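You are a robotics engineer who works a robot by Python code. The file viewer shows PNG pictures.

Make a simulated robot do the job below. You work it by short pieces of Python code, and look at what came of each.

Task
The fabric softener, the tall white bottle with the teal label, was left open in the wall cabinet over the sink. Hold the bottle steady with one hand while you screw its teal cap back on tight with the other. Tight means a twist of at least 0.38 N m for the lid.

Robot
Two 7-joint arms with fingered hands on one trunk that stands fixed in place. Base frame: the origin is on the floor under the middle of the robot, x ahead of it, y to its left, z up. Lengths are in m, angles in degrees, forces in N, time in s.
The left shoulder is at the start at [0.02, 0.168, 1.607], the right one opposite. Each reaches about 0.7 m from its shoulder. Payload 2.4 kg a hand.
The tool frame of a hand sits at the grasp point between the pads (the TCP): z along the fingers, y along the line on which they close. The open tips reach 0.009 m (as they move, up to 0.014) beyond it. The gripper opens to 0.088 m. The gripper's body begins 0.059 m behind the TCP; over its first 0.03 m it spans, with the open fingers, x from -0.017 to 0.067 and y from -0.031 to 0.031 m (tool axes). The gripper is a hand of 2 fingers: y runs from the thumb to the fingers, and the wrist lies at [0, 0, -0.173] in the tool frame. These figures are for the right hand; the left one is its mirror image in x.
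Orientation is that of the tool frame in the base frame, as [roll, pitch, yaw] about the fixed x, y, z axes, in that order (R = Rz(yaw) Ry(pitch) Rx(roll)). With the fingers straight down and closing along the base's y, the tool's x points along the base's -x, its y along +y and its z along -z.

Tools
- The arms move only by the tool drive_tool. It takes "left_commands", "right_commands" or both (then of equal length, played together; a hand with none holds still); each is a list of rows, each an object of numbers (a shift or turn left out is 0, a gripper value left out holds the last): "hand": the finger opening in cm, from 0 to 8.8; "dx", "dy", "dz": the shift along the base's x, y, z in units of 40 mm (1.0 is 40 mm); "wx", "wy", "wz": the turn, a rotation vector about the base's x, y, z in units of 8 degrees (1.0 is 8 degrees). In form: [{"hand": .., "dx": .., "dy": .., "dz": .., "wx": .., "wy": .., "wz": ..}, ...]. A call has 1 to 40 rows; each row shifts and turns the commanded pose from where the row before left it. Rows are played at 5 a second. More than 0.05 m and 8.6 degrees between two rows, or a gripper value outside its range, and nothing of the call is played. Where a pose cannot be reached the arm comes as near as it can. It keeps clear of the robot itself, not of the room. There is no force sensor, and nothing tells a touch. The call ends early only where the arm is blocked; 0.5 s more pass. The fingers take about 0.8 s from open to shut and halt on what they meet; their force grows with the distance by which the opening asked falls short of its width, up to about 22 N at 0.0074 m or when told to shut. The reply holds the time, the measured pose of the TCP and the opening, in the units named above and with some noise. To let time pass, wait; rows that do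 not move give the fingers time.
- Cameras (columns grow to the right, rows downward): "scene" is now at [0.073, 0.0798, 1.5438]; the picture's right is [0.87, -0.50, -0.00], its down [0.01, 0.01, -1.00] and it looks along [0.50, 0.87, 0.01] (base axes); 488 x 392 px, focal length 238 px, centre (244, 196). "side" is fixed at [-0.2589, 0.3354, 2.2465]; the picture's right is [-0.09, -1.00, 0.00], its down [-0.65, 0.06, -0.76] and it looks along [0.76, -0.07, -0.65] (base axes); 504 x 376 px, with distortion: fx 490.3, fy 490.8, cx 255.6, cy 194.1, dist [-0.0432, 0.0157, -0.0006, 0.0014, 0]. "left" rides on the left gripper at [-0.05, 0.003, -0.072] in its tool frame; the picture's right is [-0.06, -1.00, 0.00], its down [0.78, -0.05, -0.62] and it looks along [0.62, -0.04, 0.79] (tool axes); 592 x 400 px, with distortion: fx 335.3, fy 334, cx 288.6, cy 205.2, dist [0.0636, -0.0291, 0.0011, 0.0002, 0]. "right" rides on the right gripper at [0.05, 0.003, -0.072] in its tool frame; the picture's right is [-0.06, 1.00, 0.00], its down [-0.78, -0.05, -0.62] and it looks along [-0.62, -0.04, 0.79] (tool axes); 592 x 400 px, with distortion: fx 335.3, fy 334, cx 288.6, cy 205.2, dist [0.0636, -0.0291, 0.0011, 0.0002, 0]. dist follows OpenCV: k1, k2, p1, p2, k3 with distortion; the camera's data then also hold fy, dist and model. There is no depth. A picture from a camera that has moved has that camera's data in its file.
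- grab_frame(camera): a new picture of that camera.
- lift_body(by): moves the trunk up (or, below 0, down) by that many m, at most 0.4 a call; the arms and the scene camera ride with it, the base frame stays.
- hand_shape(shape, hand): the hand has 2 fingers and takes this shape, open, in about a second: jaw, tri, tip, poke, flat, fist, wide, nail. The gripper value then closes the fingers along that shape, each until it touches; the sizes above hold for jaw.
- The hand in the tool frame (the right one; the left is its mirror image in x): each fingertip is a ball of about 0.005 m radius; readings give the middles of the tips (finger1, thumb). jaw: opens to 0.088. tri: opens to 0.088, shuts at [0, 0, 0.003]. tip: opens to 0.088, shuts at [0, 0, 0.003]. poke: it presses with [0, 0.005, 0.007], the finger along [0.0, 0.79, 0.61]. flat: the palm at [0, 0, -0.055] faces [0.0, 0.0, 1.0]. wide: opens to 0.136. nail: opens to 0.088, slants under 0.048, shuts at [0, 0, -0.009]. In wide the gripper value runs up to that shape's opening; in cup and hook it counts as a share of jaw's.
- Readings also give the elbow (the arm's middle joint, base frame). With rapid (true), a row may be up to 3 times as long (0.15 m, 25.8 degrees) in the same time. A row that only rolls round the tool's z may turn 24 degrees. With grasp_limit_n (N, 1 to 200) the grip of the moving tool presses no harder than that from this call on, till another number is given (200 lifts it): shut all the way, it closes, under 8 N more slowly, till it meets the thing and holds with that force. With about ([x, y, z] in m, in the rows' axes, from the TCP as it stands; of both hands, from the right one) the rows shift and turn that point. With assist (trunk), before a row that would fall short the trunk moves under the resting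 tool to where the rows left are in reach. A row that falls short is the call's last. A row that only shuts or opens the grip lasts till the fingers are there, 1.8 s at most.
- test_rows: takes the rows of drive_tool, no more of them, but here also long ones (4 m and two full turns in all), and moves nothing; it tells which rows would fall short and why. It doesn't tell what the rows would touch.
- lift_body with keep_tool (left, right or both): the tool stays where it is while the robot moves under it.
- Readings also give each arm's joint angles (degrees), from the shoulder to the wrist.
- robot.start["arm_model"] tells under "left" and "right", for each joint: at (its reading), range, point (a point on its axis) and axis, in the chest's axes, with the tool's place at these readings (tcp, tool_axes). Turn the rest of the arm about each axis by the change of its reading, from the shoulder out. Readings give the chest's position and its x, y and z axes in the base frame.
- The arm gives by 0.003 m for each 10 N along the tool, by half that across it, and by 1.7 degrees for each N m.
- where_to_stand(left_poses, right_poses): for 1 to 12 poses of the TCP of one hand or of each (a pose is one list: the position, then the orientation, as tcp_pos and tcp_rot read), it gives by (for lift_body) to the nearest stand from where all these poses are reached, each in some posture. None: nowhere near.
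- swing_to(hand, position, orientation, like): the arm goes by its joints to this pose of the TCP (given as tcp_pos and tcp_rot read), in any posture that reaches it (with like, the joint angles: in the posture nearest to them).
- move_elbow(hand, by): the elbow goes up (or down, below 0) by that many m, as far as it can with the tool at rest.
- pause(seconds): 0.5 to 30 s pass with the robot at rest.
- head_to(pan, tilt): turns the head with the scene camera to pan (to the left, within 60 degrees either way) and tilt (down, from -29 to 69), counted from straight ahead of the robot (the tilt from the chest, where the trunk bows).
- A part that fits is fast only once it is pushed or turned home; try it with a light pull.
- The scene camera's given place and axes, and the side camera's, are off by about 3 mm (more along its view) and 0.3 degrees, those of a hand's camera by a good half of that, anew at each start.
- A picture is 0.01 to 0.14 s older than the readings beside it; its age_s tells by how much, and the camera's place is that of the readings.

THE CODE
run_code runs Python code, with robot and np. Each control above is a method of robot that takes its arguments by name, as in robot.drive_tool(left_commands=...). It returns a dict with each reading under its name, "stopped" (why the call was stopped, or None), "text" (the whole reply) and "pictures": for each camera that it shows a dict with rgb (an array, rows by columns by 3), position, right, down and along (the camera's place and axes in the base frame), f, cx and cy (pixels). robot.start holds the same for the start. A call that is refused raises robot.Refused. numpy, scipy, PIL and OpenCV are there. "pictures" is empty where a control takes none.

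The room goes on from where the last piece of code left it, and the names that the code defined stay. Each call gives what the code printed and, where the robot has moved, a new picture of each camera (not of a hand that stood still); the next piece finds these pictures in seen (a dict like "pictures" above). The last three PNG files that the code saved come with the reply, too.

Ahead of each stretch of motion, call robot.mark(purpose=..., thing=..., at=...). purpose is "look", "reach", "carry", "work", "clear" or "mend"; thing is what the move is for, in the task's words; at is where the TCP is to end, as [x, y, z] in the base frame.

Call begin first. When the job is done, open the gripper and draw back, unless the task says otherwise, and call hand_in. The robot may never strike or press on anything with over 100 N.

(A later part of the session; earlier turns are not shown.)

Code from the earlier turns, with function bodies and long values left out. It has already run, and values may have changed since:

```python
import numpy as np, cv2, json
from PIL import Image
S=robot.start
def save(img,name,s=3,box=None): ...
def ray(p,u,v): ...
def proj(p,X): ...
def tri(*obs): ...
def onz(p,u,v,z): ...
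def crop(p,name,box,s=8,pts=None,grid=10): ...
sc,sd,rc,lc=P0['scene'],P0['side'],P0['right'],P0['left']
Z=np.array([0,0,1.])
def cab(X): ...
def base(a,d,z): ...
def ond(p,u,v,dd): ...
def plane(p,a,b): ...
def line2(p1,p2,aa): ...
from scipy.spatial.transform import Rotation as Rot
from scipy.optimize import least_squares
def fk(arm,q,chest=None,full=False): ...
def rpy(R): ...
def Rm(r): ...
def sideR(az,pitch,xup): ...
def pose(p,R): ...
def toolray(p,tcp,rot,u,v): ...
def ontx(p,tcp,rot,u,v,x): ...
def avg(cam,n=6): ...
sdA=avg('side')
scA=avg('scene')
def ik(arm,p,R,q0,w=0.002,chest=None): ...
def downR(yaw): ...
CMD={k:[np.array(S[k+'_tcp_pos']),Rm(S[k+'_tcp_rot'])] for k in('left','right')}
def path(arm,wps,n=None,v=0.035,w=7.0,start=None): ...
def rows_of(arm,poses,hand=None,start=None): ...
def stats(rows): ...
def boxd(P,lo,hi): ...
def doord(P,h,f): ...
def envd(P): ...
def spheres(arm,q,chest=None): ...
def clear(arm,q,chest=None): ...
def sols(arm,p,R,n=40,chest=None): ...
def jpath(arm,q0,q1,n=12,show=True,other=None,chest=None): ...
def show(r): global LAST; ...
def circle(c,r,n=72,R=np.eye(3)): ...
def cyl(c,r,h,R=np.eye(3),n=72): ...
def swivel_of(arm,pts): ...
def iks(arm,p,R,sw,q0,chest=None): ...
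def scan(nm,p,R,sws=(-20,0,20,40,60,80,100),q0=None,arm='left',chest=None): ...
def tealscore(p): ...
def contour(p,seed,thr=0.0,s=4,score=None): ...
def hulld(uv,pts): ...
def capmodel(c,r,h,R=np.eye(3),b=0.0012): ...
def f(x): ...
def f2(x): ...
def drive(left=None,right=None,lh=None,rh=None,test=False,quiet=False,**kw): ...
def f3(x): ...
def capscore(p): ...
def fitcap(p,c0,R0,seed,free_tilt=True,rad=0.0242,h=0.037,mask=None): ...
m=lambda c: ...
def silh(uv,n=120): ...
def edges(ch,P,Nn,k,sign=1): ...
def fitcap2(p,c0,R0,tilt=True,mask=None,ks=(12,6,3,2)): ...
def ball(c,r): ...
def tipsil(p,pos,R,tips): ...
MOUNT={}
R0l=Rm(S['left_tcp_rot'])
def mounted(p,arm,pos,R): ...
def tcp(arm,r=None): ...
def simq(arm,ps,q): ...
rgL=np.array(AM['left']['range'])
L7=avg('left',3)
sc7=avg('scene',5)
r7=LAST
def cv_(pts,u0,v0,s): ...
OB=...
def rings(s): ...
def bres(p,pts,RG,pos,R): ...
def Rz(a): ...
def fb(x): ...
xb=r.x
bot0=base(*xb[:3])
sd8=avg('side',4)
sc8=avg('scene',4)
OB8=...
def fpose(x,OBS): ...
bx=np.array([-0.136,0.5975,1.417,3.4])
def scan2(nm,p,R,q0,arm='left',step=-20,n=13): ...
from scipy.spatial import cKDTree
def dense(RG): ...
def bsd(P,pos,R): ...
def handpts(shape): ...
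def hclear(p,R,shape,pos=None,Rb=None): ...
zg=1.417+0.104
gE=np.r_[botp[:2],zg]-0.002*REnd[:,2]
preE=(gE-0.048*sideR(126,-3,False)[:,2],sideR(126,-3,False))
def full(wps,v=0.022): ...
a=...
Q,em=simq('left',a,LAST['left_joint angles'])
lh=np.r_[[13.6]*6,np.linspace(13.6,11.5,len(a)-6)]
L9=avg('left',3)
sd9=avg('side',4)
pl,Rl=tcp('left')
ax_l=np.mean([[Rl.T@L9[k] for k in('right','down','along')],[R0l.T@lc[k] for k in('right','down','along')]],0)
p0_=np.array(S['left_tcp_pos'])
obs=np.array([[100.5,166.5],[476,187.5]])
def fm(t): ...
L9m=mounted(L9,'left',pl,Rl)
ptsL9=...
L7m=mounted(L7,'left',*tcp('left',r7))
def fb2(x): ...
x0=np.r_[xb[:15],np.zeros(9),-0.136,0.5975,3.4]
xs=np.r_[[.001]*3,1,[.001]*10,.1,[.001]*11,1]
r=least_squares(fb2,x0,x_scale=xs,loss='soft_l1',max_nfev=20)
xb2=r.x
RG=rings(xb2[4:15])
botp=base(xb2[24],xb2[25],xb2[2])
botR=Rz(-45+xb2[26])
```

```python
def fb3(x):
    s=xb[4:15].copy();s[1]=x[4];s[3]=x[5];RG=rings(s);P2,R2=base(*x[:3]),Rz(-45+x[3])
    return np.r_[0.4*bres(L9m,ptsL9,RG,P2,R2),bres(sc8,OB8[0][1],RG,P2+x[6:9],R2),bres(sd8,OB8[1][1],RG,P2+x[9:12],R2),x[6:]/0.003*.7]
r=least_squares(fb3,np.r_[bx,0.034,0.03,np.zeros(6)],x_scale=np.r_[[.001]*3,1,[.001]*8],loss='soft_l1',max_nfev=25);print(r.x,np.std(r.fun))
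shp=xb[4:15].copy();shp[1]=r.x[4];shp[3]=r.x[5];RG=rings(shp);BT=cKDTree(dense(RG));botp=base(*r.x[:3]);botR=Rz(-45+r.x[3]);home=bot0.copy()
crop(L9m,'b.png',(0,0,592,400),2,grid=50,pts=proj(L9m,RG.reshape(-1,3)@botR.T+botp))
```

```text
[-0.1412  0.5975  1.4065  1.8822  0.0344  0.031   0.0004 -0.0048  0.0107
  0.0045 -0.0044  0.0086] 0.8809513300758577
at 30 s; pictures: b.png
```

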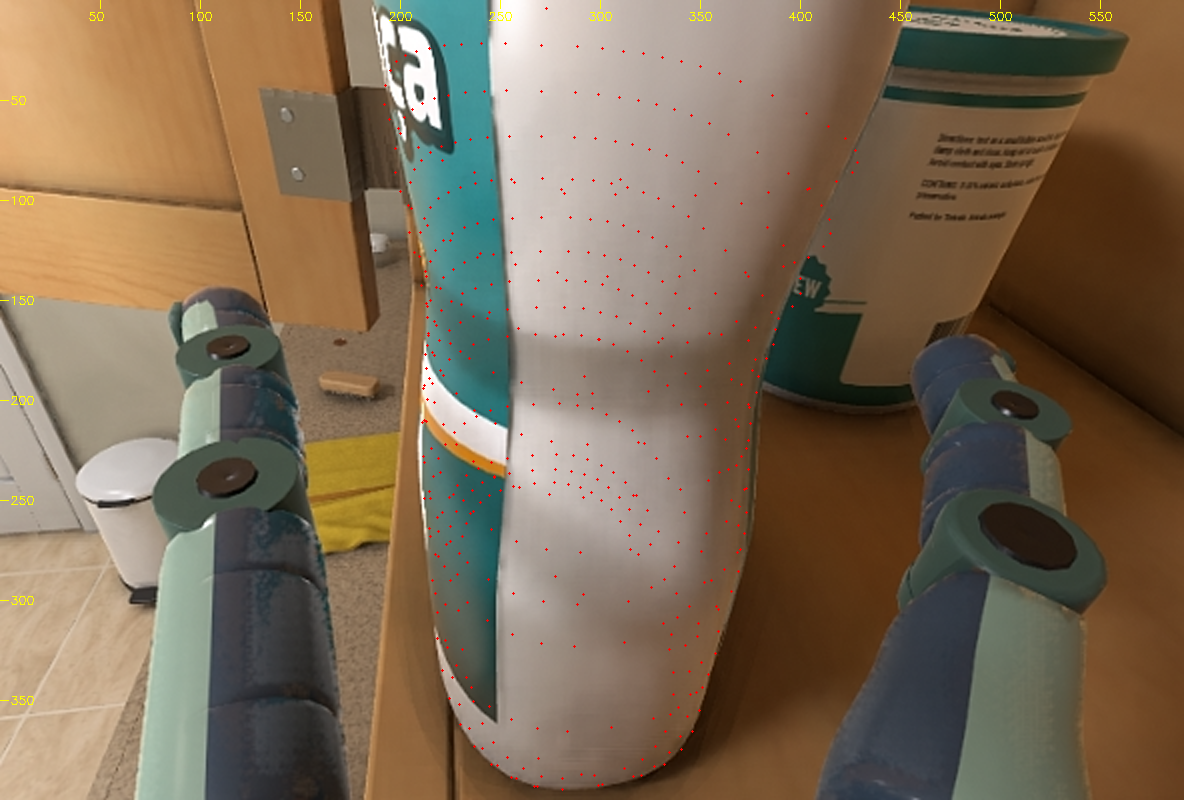

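```python
def fb4(x):
    s=xb[4:15].copy();s[1]=x[4];s[3]=x[5];s[4]=x[12];s[5]=x[13];RG=rings(s);P2,R2=base(x[0],x[1],1.417),Rz(-45+x[3])
    return np.r_[0.4*bres(L9m,ptsL9,RG,P2,R2),bres(sc8,OB8[0][1],RG,P2+x[6:9],R2),bres(sd8,OB8[1][1],RG,P2+x[9:12],R2),x[6:12]/0.002]
r=least_squares(fb4,np.r_[bx,0.034,0.03,np.zeros(6),0.096,0.04],x_scale=np.r_[[.001]*3,1,[.001]*10],loss='soft_l1',max_nfev=25);print(r.x,np.std(r.fun))
shp=xb[4:15].copy();shp[1]=r.x[4];shp[3]=r.x[5];shp[4:6]=r.x[12:14];RG=rings(shp);BT=cKDTree(dense(RG));botp=base(r.x[0],r.x[1],1.417);botR=Rz(-45+r.x[3])
crop(L9m,'b.png',(0,0,592,400),2,grid=50,pts=proj(L9m,RG.reshape(-1,3)@botR.T+botp))
```

```text
[-0.1514  0.6005  1.4098  2.6608  0.0389  0.035   0.0073 -0.0106  0.0007
  0.0094 -0.0132  0.0002  0.0888  0.0559] 2.5736113517851162
at 30 s; pictures: b.png
```

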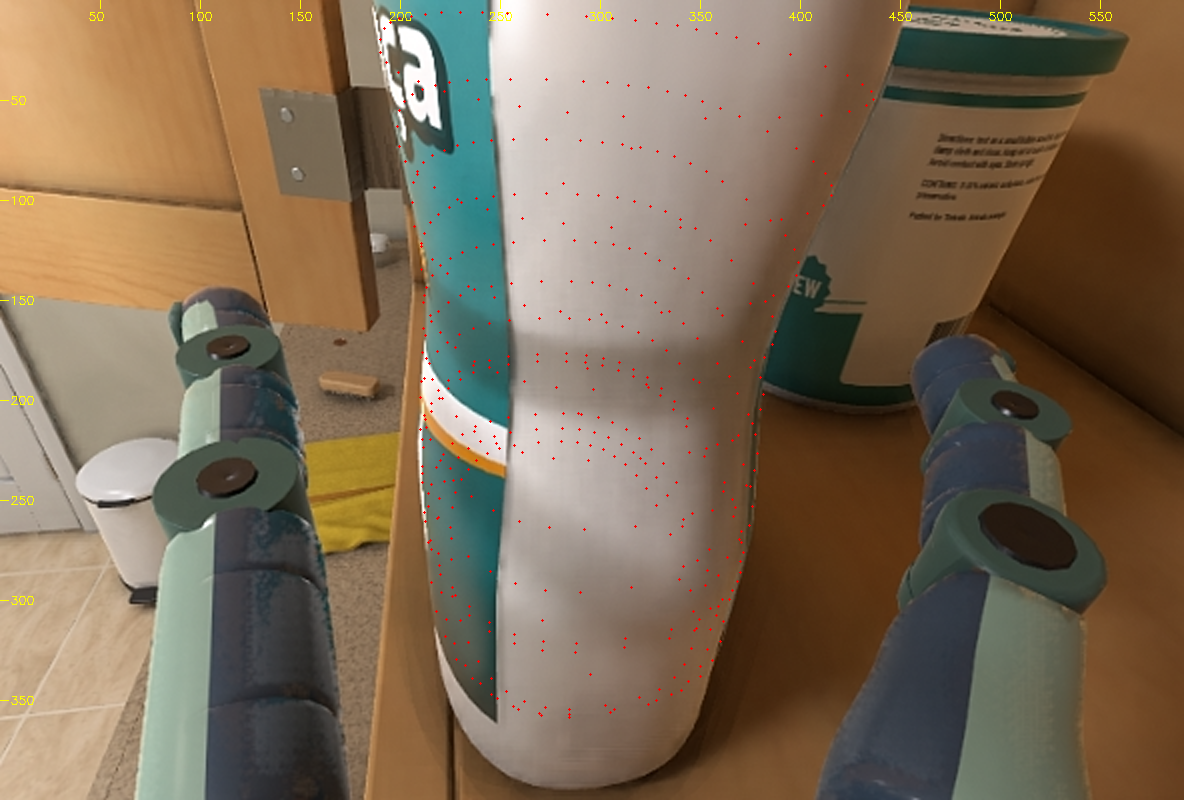

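```python
shp=xb[4:15].copy();shp[1]=0.034;RG=rings(shp);BT=cKDTree(dense(RG));botp=base(-0.136,0.597,1.417);botR=Rz(-45+2.8)
REnd=sideR(135,-3,False);gE=np.r_[botp[:2],zg]-0.003*REnd[:,2]
mid=(gE-0.014*REnd[:,2]+base(0,-0.001,0),sideR(133,-3,False))
ps=path('left',[mid],v=0.012,w=3)
drive(left=ps,test=True)
robot.mark(purpose='reach',thing='fabric softener bottle',at=[float(x) for x in gE])
r=drive(left=ps,lh=np.linspace(8.7,8.3,len(ps)));print(r['left_fingertips'])
L10=mounted(avg('left',3),'left',*tcp('left'));sd10=avg('side',4);pl,Rl=tcp('left')
crop(L10,'b.png',(0,0,592,400),2,grid=50,pts=np.vstack([proj(L10,RG.reshape(-1,3)@botR.T+botp),tipsil(L10,pl,Rl,LAST['left_fingertips'])]))
crop(sd10,'c.png',(70,200,260,376),6,pts=np.vstack([proj(sd10,RG.reshape(-1,3)@botR.T+botp+xb[24:27]),proj(sd10,[pl+Rl@np.array(t) for t in LAST['left_fingertips']])]))
```

```text
{'left_commands': (5, np.float64(0.012679758855751162), np.float64(2.69232))}
every row is in reach
left fingertips at the last pose, as now bent (base frame): [[0.299, 0.478, 1.52], [0.372, 0.542, 1.52]]
t 32.0 stopped None
left cab [-0.1202  0.5954  1.5208] err mm [-1.3  0.4  0.7] rot err [ 0.05  0.1  -0.2 ] w 0.0835 [49.8, 19.3, 18.5, 55.3, 79.8, 104.0, -18.9]
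right cab [0.1913 0.3429 1.5997] err mm [-2.2 -2.8 -0.3] rot err [ 0.19  0.53 -0.2 ] w 0.0422 [115.0, -5.8, -89.3, 60.7, -66.8, 100.1, -46.0]
chest [0.0061, 0.0031, 1.6066]
[[0.0001, 0.0474, 0.0039], [0.0, -0.0475, 0.0022]]
at 32 s; pictures: scene, left, side, b.png, c.png
```

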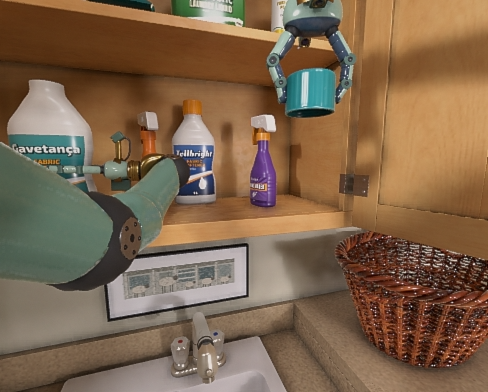

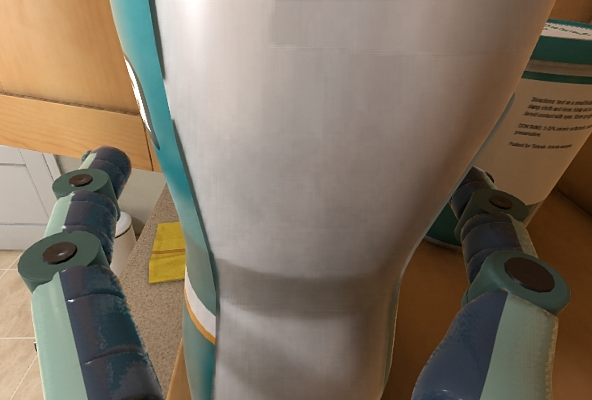

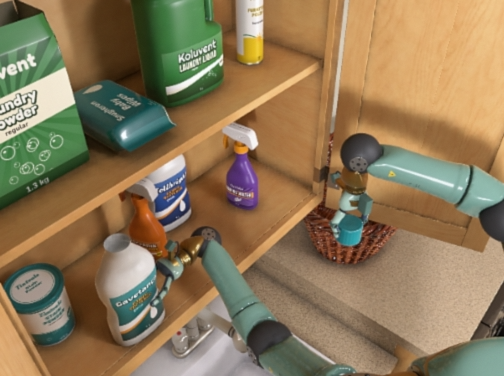

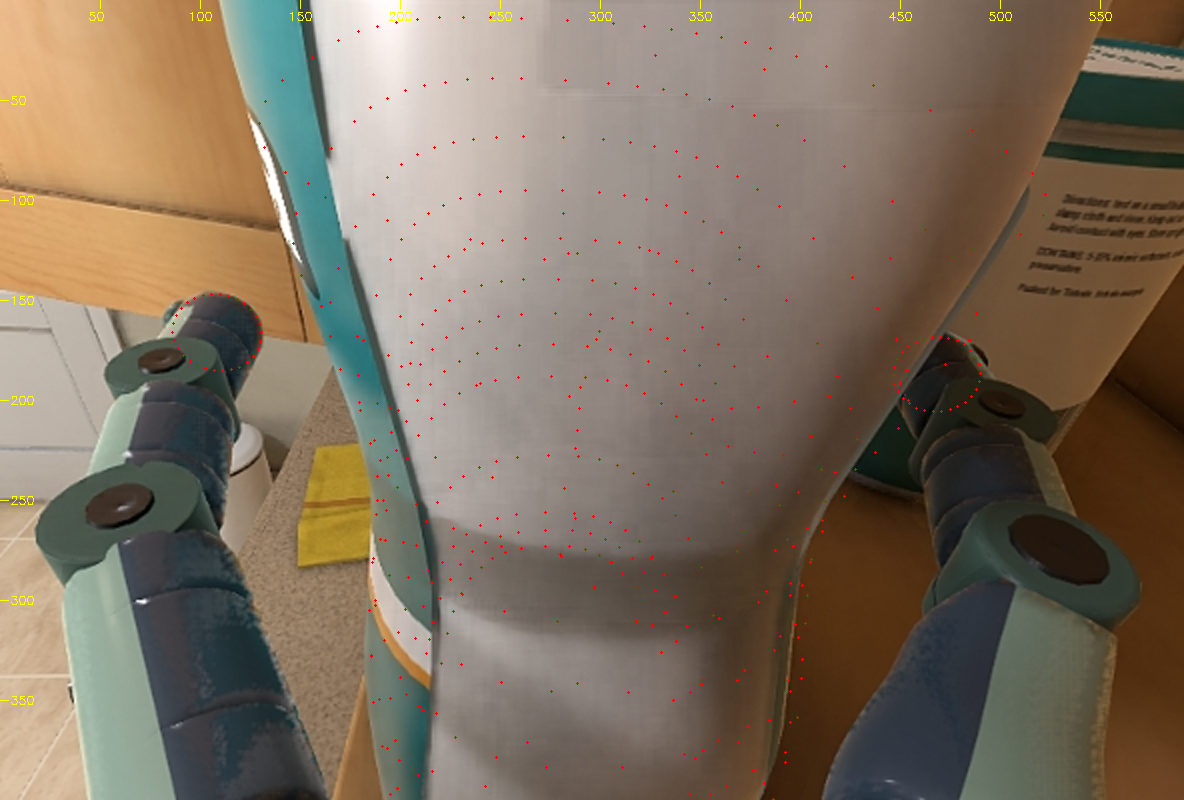

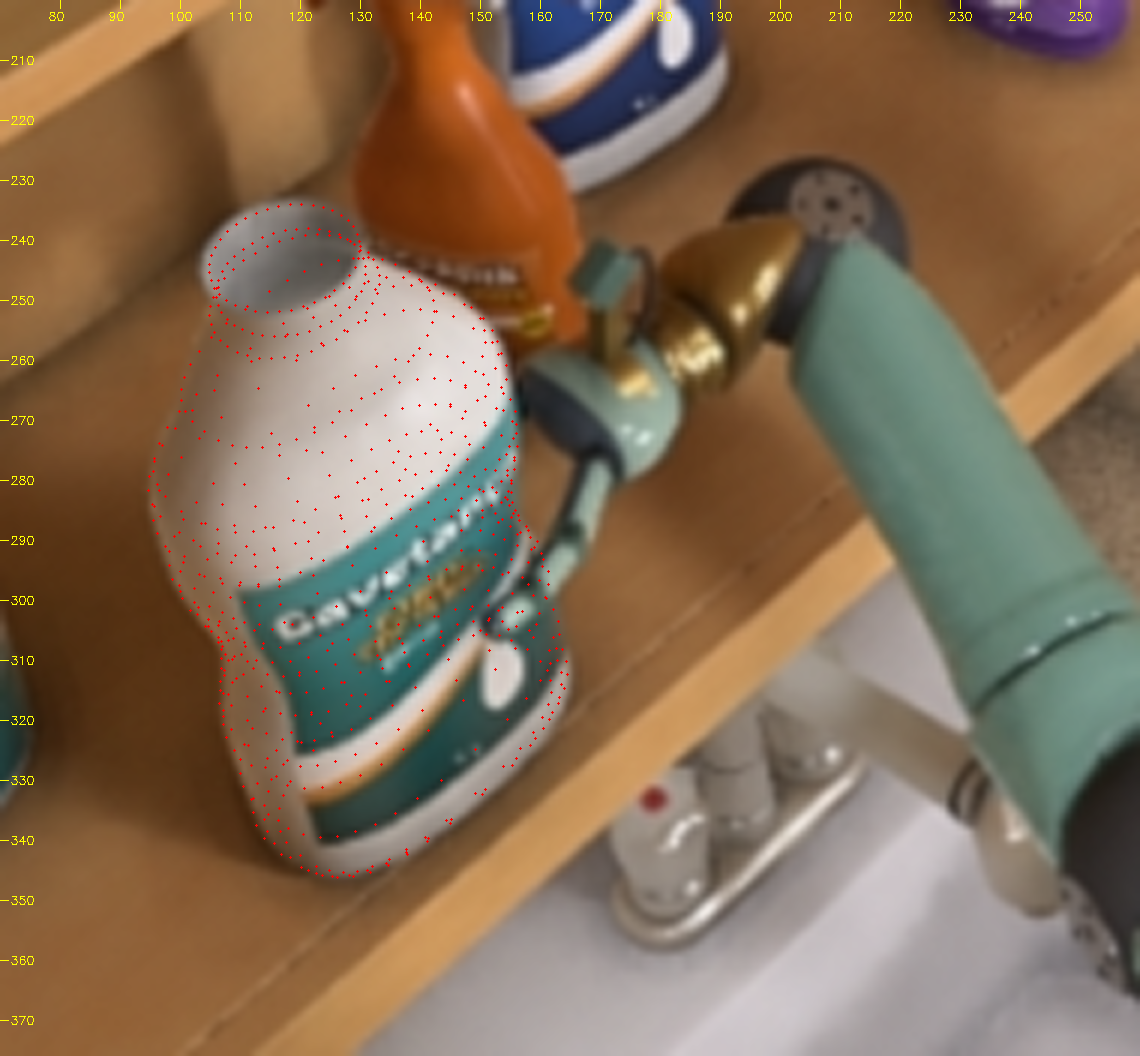

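```python
REnd=sideR(136,-3,False)
gM=base(-0.133,0.5968,1.521)
gE=CMD['left'][0]+(gM-pl)
ps=path('left',[(gE,REnd)],n=3)
r=drive(left=ps,quiet=True)
r=drive(left=[(gE,REnd)],lh=0,grasp_limit_n=200);print(r['left_fingertips'])
L11=mounted(avg('left',3),'left',*tcp('left'));sd11=avg('side',4);sc11=avg('scene',4);pl,Rl=tcp('left');r11=LAST
crop(L11,'b.png',(0,0,592,400),2,grid=50,pts=np.vstack([tipsil(L11,pl,Rl,LAST['left_fingertips'])]))
crop(sd11,'c.png',(70,200,260,376),6,pts=np.vstack([proj(sd11,RG.reshape(-1,3)@botR.T+botp+xb[24:27]),proj(sd11,[pl+Rl@np.array(t) for t in LAST['left_fingertips']])]))
```

```text
t 36.1 stopped None
left cab [-0.1324  0.5975  1.5197] err mm [-0.3  0.5 -0.6] rot err [-0.12  0.24  0.11] w 0.0503 [51.6, 21.0, 19.4, 51.0, 79.2, 105.6, -17.1]
right cab [0.1913 0.3433 1.5996] err mm [-2.  -2.5 -0.4] rot err [ 0.19  0.53 -0.2 ] w 0.0422 [114.9, -5.7, -89.4, 60.8, -66.8, 100.1, -46.0]
chest [0.0054, 0.003, 1.6067]
[[0.0005, 0.0303, 0.0029], [0.0001, -0.0323, 0.0037]]
at 36 s; pictures: scene, left, side, b.png, c.png
```

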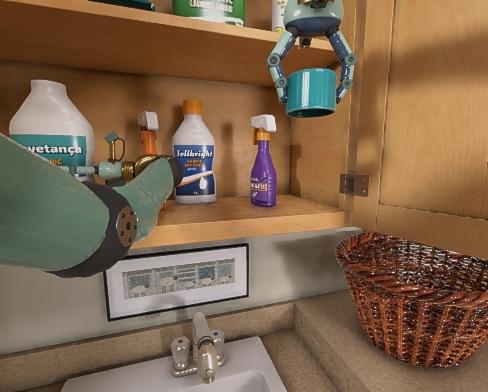

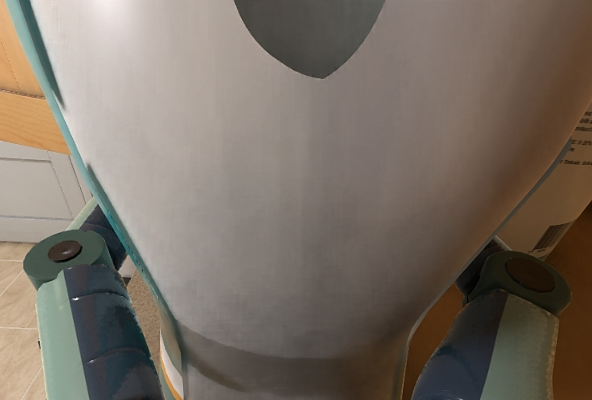

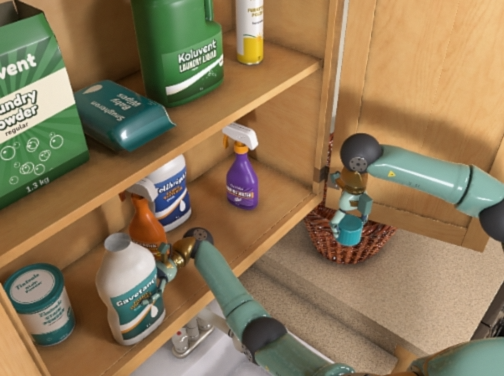

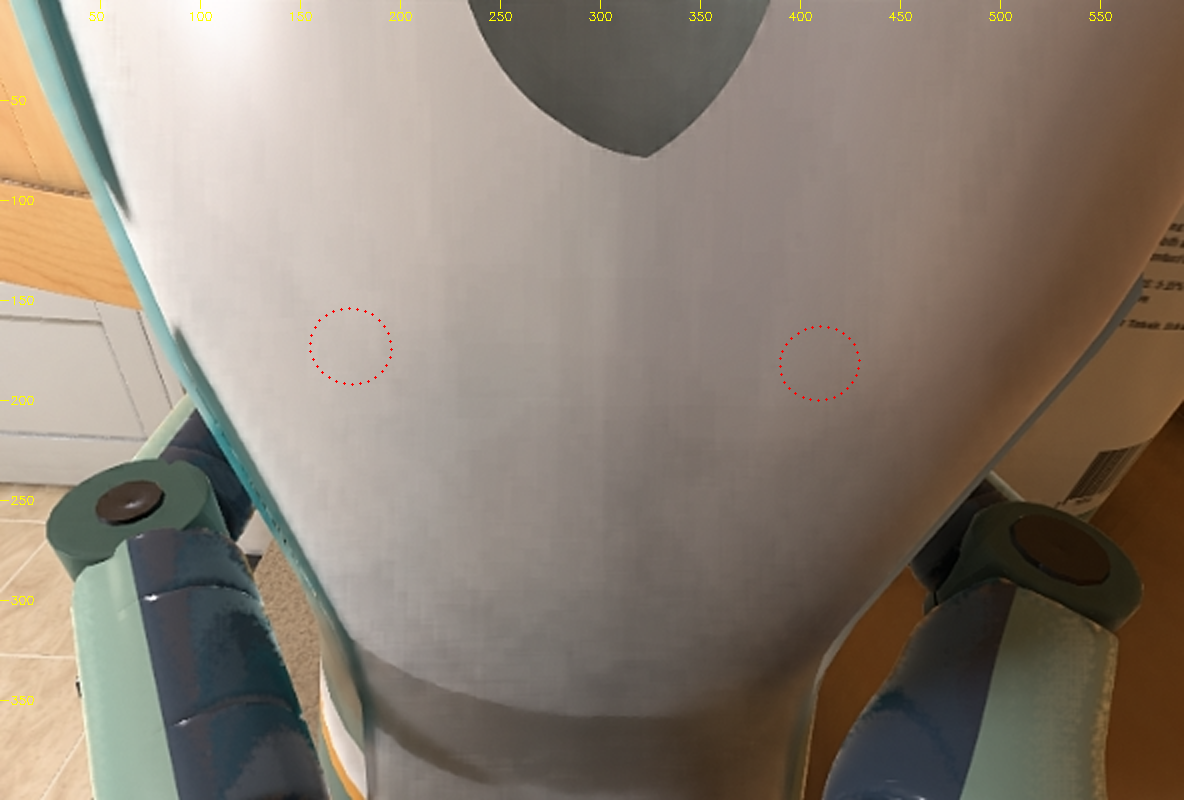

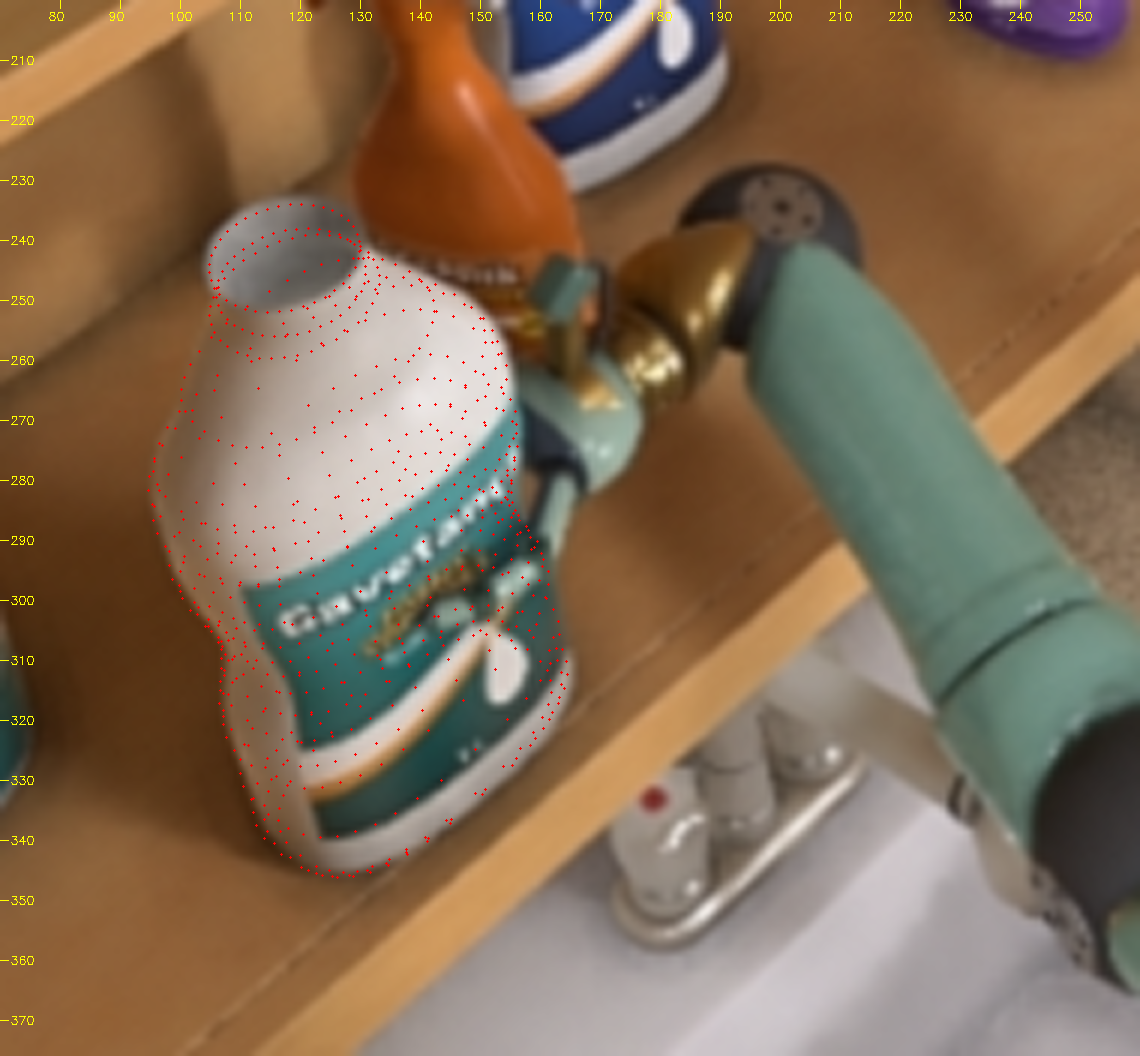

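```python
Bp=np.array([0.378,0.107,1.408])
gE0=(CMD['left'][0].copy(),CMD['left'][1].copy());gMeas=tcp('left')
lift=(gE0[0]+base(0,-0.003,0.013),gE0[1])
robot.mark(purpose='carry',thing='fabric softener bottle',at=[float(x) for x in Bp])
r=drive(left=path('left',[lift],n=4));print(r['left_fingertips'])
L12=mounted(avg('left',3),'left',*tcp('left'));sd12=avg('side',4);sc12=avg('scene',4);pl,Rl=tcp('left')
inL=(gMeas[1].T@(botp+base(0.0005,0.0005,0)-gMeas[0]),gMeas[1].T@botR)
bp,bR=pl+Rl@inL[0],Rl@inL[1]
crop(sd12,'c.png',(70,200,260,376),5,pts=proj(sd12,RG.reshape(-1,3)@bR.T+bp+xb[24:27]))
Image.fromarray(np.hstack([L11['rgb'],L12['rgb']])).save('b.png')
def carry(az):
    return path('left',[(base(-0.115,0.55,1.538),sideR(126,-3,False)),(base(-0.055,0.475,1.53),sideR(102,-3,False)),(base(0.04,0.415,1.455),sideR((102+az)/2+5,-3,False)),(base(0.12,0.375,1.412),sideR(az+14,-3,False)),(Bp,sideR(az,-3,False))],v=0.022,w=5)
for az in (30,45,60):
    ps=carry(az);Q,em=simq('left',ps,LAST['left_joint angles']);print(az,len(ps),round(em,1),Q[-1].round(0),fk('left',Q[-1],full=True)[2][[3,5]],np.minimum(Q-rgL[:,0],rgL[:,1]-Q).min(0).round(0))
    drive(left=ps,right=path('right',[(CMD['right'][0],downR(317))],n=len(ps)),test=True)
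```

```text
t 37.2 stopped None
left cab [-0.1297  0.5955  1.5327] err mm [ 2.3 -0.7 -0.6] rot err [-0.22  0.19  0.11] w 0.0496 [51.5, 20.9, 19.1, 54.5, 78.4, 105.3, -20.6]
right cab [0.1913 0.3434 1.5998] err mm [-1.9 -2.5 -0.2] rot err [ 0.19  0.53 -0.2 ] w 0.0422 [115.0, -5.6, -89.3, 61.1, -66.7, 100.1, -45.8]
chest [0.0068, 0.0042, 1.606]
[[-0.0004, 0.0299, 0.004], [0.0001, -0.0323, 0.0037]]
30 26 0.0 [ -3.   2. -35. 115.  96.  66. -22.] [[0.03   0.1605 1.335 ]
 [0.2284 0.0206 1.3989]] [ 59.  22. 112.  21.  68.  10. 126.]
{'left_commands': (26, np.float64(0.02236844160508282), np.float64(4.6908)), 'right_commands': (26, np.float64(0.0), np.float64(4.74576))}
every row is in reach
left fingertips at the last pose, as now bent (base frame): [[0.366, 0.135, 1.408], [0.397, 0.08, 1.408]]
right fingertips at the last pose, as now bent (base frame): [[0.396, 0.128, 1.596], [0.36, 0.089, 1.596]]
45 25 0.0 [  2.  -7. -35. 104.  86.  78. -19.] [[ 0.053   0.1209  1.3407]
 [ 0.2559 -0.0152  1.3989]] [ 65.  16. 112.  24.  78.  10. 126.]
{'left_commands': (25, np.float64(0.022368177785416495), np.float64(4.68856)), 'right_commands': (25, np.float64(0.0), np.float64(4.95576))}
every row is in reach
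left fingertips at the last pose, as now bent (base frame): [[0.359, 0.131, 1.408], [0.403, 0.086, 1.408]]
right fingertips at the last pose, as now bent (base frame): [[0.396, 0.128, 1.596], [0.36, 0.089, 1.596]]
60 25 0.0 [  8. -14. -31.  92.  79.  90. -17.] [[ 0.082   0.0881  1.3539]
 [ 0.2917 -0.0426  1.3989]] [ 72.   9. 116.  27.  79.  10. 126.]
{'left_commands': (25, np.float64(0.022368177785416495), np.float64(4.68856)), 'right_commands': (25, np.float64(0.0), np.float64(4.95576))}
every row is in reach
left fingertips at the last pose, as now bent (base frame): [[0.354, 0.125, 1.408], [0.407, 0.093, 1.408]]
right fingertips at the last pose, as now bent (base frame): [[0.396, 0.128, 1.596], [0.36, 0.089, 1.596]]
at 37 s; pictures: scene, left, side, c.png, b.png
```

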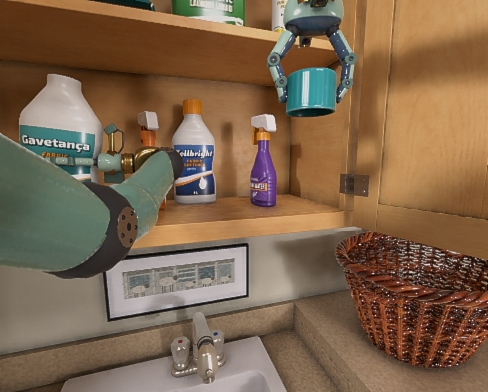

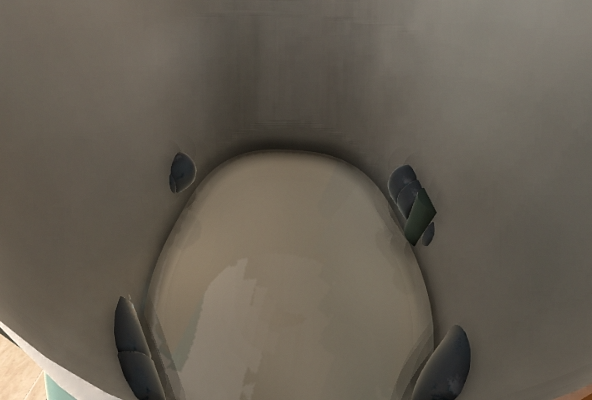

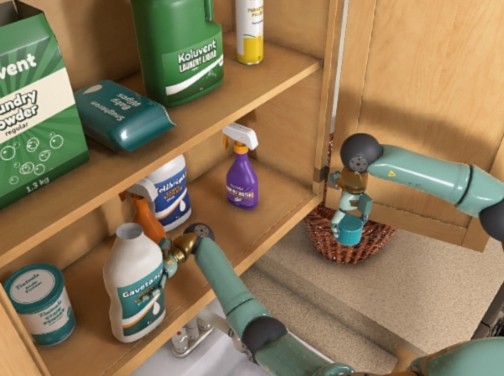

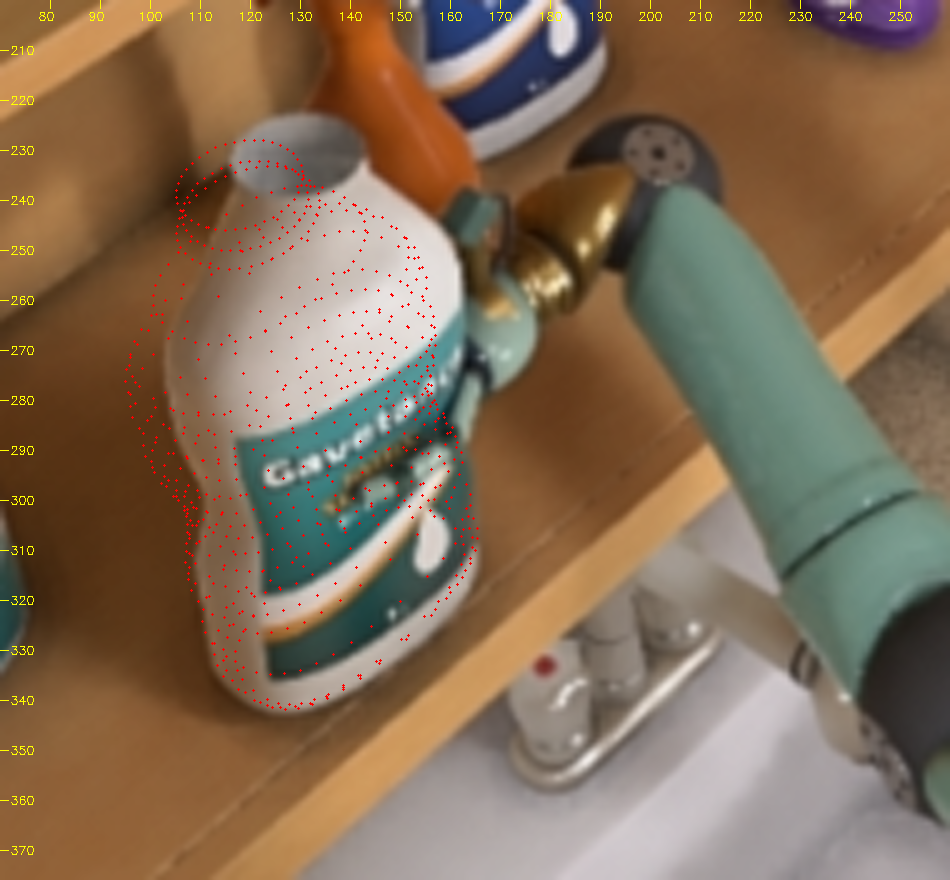

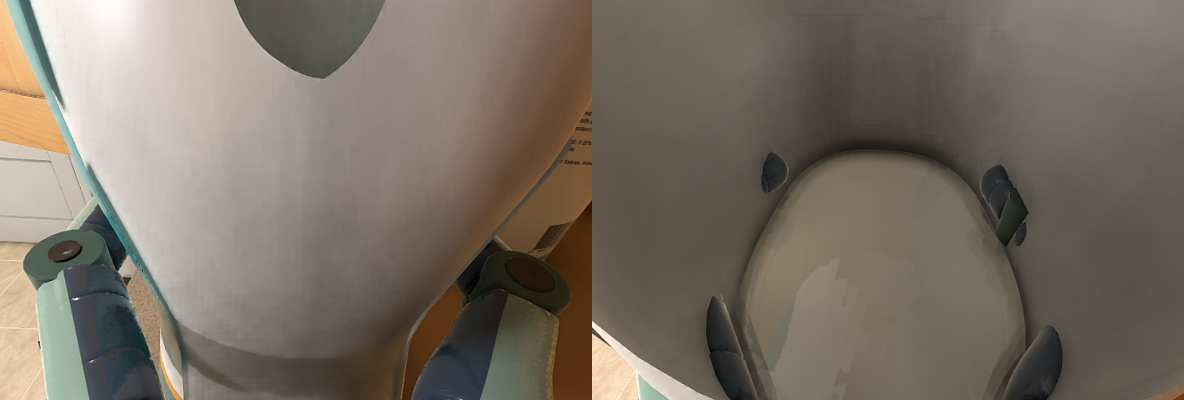

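```python
sd13=avg('side',5);sc13=avg('scene',5)
print(np.abs(sd13['rgb'].astype(float)-sd12['rgb']).mean())
crop(sd13,'a.png',(90,210,190,355),8)
crop(sc13,'b.png',(0,60,140,200),8)
```

```text
0.4143641646966115
at 37 s; pictures: a.png, b.png
```

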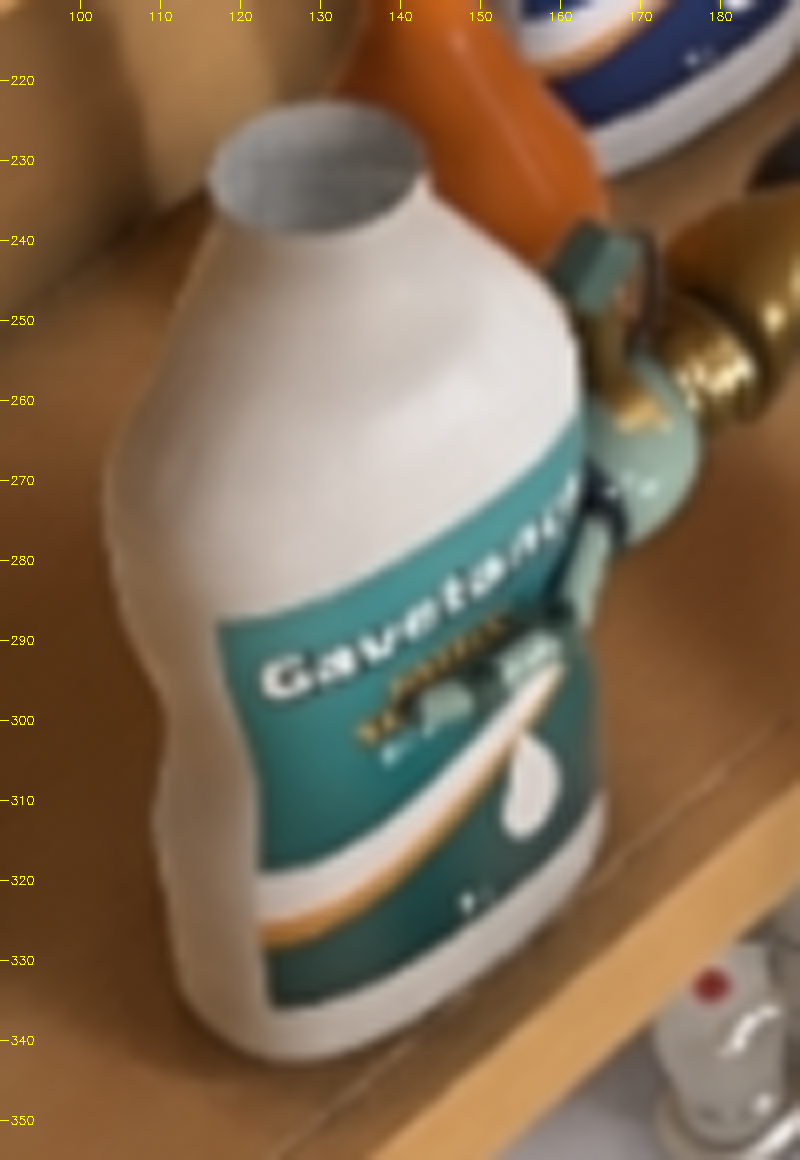

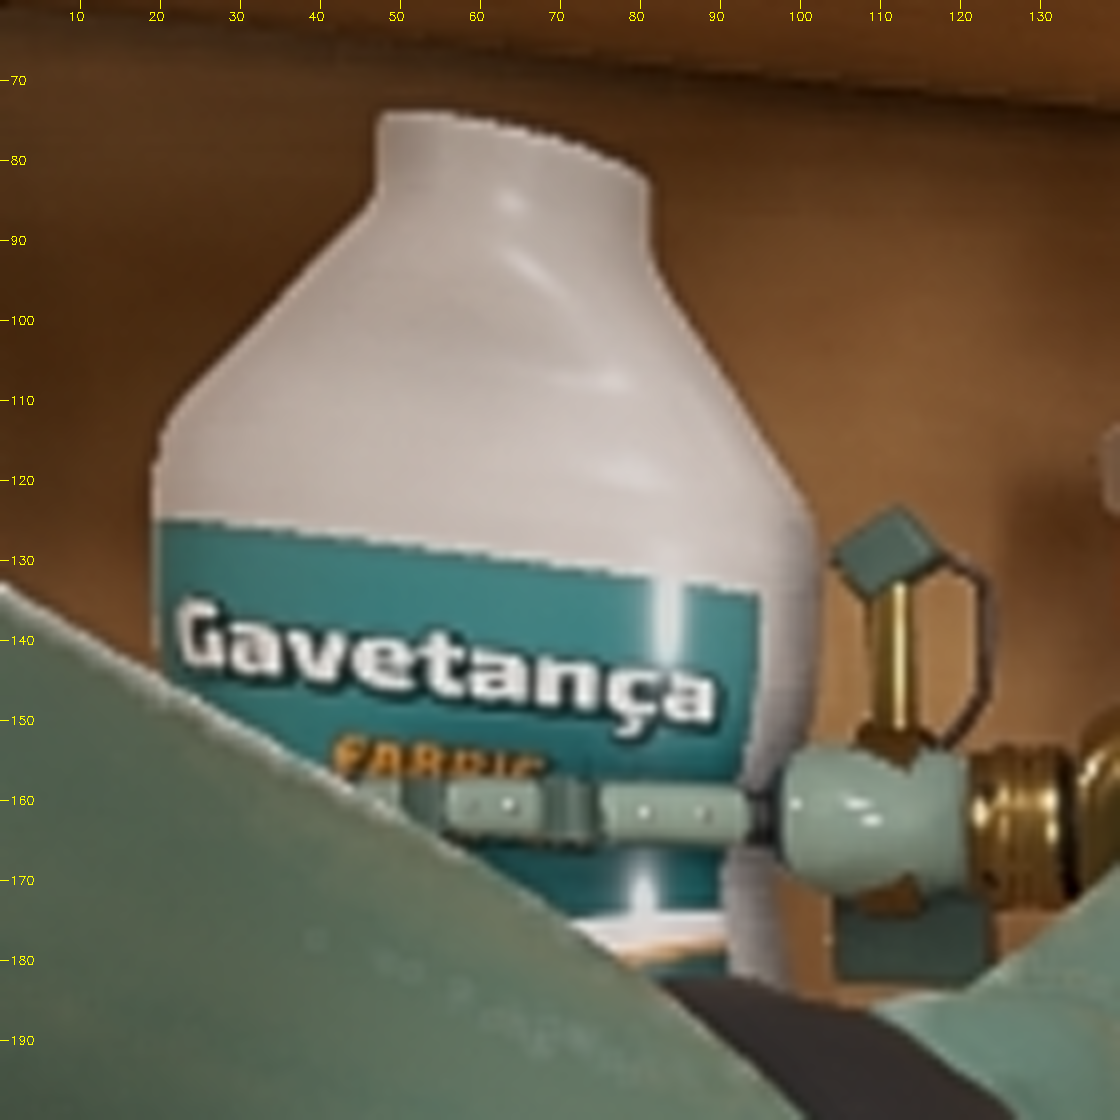

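```python
o_sc=xb[21:24];o_sd=xb[24:27]
OB13=[(sc13,cv_([(380,125),(378,205),(270,318),(165,425),(152,500),(155,650),(480,116),(650,190),(650,255),(730,385),(805,505),(820,600),(805,720),(790,950)],0,60,8),o_sc),
(sd13,cv_([(215,215),(170,330),(108,450),(108,530),(135,630),(163,710),(155,830),(180,985),(240,1045),(320,1062),(420,1025),(540,930),(603,840),(600,730),(580,400),(560,305),(500,245),(209,178),(325,100),(250,122),(400,115)],90,210,8),o_sd)]
def fitbottle(OBS,p0,R0):
    def f(x):
        R=Rot.from_rotvec(np.radians(x[3:])).as_matrix()@R0;c=p0+R0@[0,0,.12]+x[:3]
        return np.concatenate([bres(p,pts,RG,c-R@[0,0,.12]+off,R) for p,pts,off in OBS])
    r=least_squares(f,np.zeros(6),x_scale=[.001]*3+[1]*3,loss='soft_l1');x=r.x
    R=Rot.from_rotvec(np.radians(x[3:])).as_matrix()@R0;return p0+R0@[0,0,.12]+x[:3]-R@[0,0,.12],R,np.std(r.fun)
bp,bR,e=fitbottle(OB13,bp,bR)
print(cab(bp),'axis cab',cab(bR[:,2]),e,'lowest',(RG.reshape(-1,3)@bR.T+bp)[:,2].min())
print('axis in tool',Rl.T@bR[:,2],'long',Rl.T@bR[:,0],'TCP in bottle',bR.T@(pl-bp))
inL=(Rl.T@(bp-pl),Rl.T@bR)
crop(sd13,'a.png',(90,210,190,355),6,pts=proj(sd13,RG.reshape(-1,3)@bR.T+bp+o_sd))
```

```text
[-0.1368  0.591   1.4276] axis cab [0.1192 0.0236 0.9926] 0.7262778998616244 lowest 1.4214774340293004
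axis in tool [-0.9976 -0.0162 -0.0678] long [ 0.0682 -0.0269 -0.9973] TCP in bottle [-0.0054  0.0023  0.1052]
at 37 s; pictures: a.png
```

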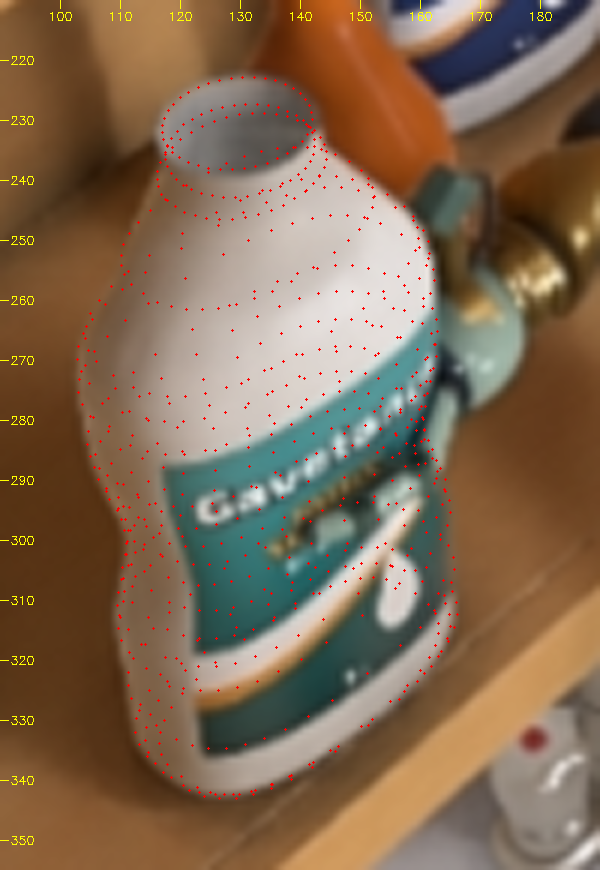

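```python
HT=shp[8]
def align(u,v):
    c=np.cross(u,v);s=np.linalg.norm(c);return Rot.from_rotvec(c/s*np.arctan2(s,u@v)).as_matrix() if s>1e-9 else np.eye(3)
Rup=align(bR[:,2],Z)@CMD['left'][1]
def RU(az): return Rz(az-136)@Rup
neckL=inL[0]+inL[1]@[0,0,HT];print('neck in left tool',neckL)
azB=27
pr,Rr=tcp('right')
neckT=np.array([0.378,0.107,1.542]);Bp=neckT-RU(azB)@neckL;print(Bp)
ps=path('left',[(base(-0.113,0.55,1.54),RU(125)),(base(-0.055,0.475,1.532),RU(101)),(base(0.045,0.415,1.455),RU(68)),(base(0.13,0.378,1.415),RU(42)),(Bp,RU(azB))],v=0.021,w=4.8)
psr=path('right',[(CMD['right'][0],downR(317))],n=len(ps))
Q,em=simq('left',ps,LAST['left_joint angles']);print(len(ps),em,Q[-1].round(0))
allp=RG.reshape(-1,3)
for p,R in ps[::2]:
    W=(allp@inL[1].T+inL[0])@R.T+p;e=envd(W[::3]);print(cab(p).round(3),'low',e['low'].min().round(3),'up',e['up'].min().round(3),'orange',e['orange'].min().round(3),'cap',np.linalg.norm(W-(pr-[0,0,0.003]),axis=1).min().round(3))
drive(left=ps,right=psr,test=True)
```

```text
neck in left tool [-0.1294  0.     -0.0143]
[0.3842 0.107  1.4119]
27 3.9300984065337247e-05 [ -3.   0. -33. 119. 107.  65. -31.]
[-0.131  0.591  1.534] low 0.005 up 0.095 orange 0.075 cap 0.345
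[-0.121  0.566  1.539] low 0.013 up 0.091 orange 0.099 cap 0.322
[-0.104  0.535  1.54 ] low 0.016 up 0.094 orange 0.126 cap 0.291
[-0.083  0.505  1.537] low 0.021 up 0.109 orange 0.149 cap 0.256
[-0.058  0.478  1.533] low 0.038 up 0.128 orange 0.166 cap 0.222
[-0.033  0.458  1.521] low 0.05 up 0.151 orange 0.179 cap 0.192
[-0.005  0.441  1.497] low 0.064 up 0.18 orange 0.192 cap 0.166
[0.023 0.426 1.471] low 0.078 up 0.21 orange 0.205 cap 0.146
[0.052 0.411 1.451] low 0.09 up 0.234 orange 0.219 cap 0.13
[0.081 0.399 1.433] low 0.103 up 0.257 orange 0.234 cap 0.107
[0.111 0.386 1.419] low 0.115 up 0.275 orange 0.251 cap 0.085
[0.144 0.372 1.414] low 0.13 up 0.288 orange 0.274 cap 0.063
[0.181 0.355 1.412] low 0.147 up 0.3 orange 0.304 cap 0.055
[0.196 0.347 1.412] low 0.154 up 0.305 orange 0.318 cap 0.058
{'left_commands': (27, np.float64(0.02114689106228147), np.float64(4.580433515203556)), 'right_commands': (27, np.float64(0.0), np.float64(4.55288))}
every row is in reach
left fingertips at the last pose, as now bent (base frame): [[0.374, 0.135, 1.411], [0.401, 0.08, 1.412]]
right fingertips at the last pose, as now bent (base frame): [[0.396, 0.128, 1.596], [0.36, 0.089, 1.596]]
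at 37 s; pictures: scene, side
```

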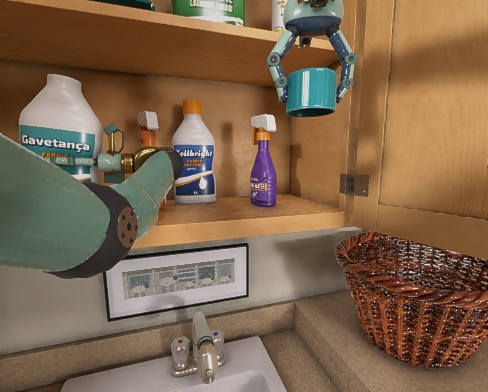

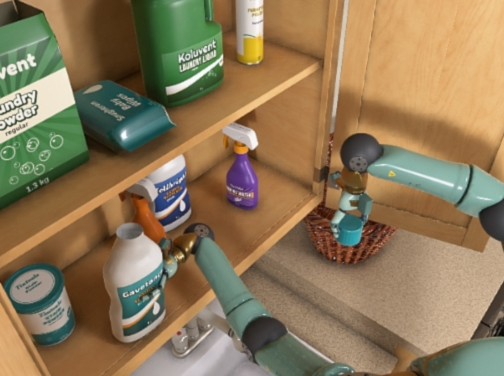

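```python
robot.mark(purpose='carry',thing='fabric softener bottle',at=[float(x) for x in Bp])
carry_out=ps
r=drive(left=ps,right=psr);print(r['left_fingertips'],r['right_fingertips'],r['left_elbow'])
sd14=avg('side',5);sc14=avg('scene',5);R14=mounted(avg('right',3),'right',*tcp('right'));L14=avg('left',2);r14=LAST
pl,Rl=tcp('left');pr,Rr=tcp('right');bp,bR=pl+Rl@inL[0],Rl@inL[1]
crop(sc14,'a.png',(230,40,400,380),4,grid=20,pts=proj(sc14,allp@bR.T+bp+o_sc))
crop(sd14,'b.png',(290,180,400,350),7,pts=proj(sd14,allp@bR.T+bp+o_sd))
crop(R14,'c.png',(120,0,480,300),3,grid=20,pts=proj(R14,circle(bp+bR@[0,0,HT],0.021,R=bR)))
```

```text
t 43.8 stopped None
left cab [0.1952 0.3473 1.4114] err mm [-0.6  0.5 -0.5] rot err [-0.18  0.15 -0.03] w 0.0494 [-5.1, -2.5, -31.0, 120.0, 105.8, 61.6, -32.1]
right cab [0.191  0.343  1.5989] err mm [-2.4 -2.5 -1.1] rot err [-0.35 -0.08 -0.3 ] w 0.0422 [109.8, -6.7, -80.6, 60.3, -76.1, 105.6, -156.2]
chest [0.0047, 0.001, 1.6071]
[[-0.0004, 0.0299, 0.004], [0.0001, -0.0323, 0.0037]] [[0.0007, 0.027, 0.0029], [0.0006, -0.026, 0.0029]] [0.0182, 0.1413, 1.3379]
at 44 s; pictures: scene, right, left, side, a.png, b.png, c.png
```

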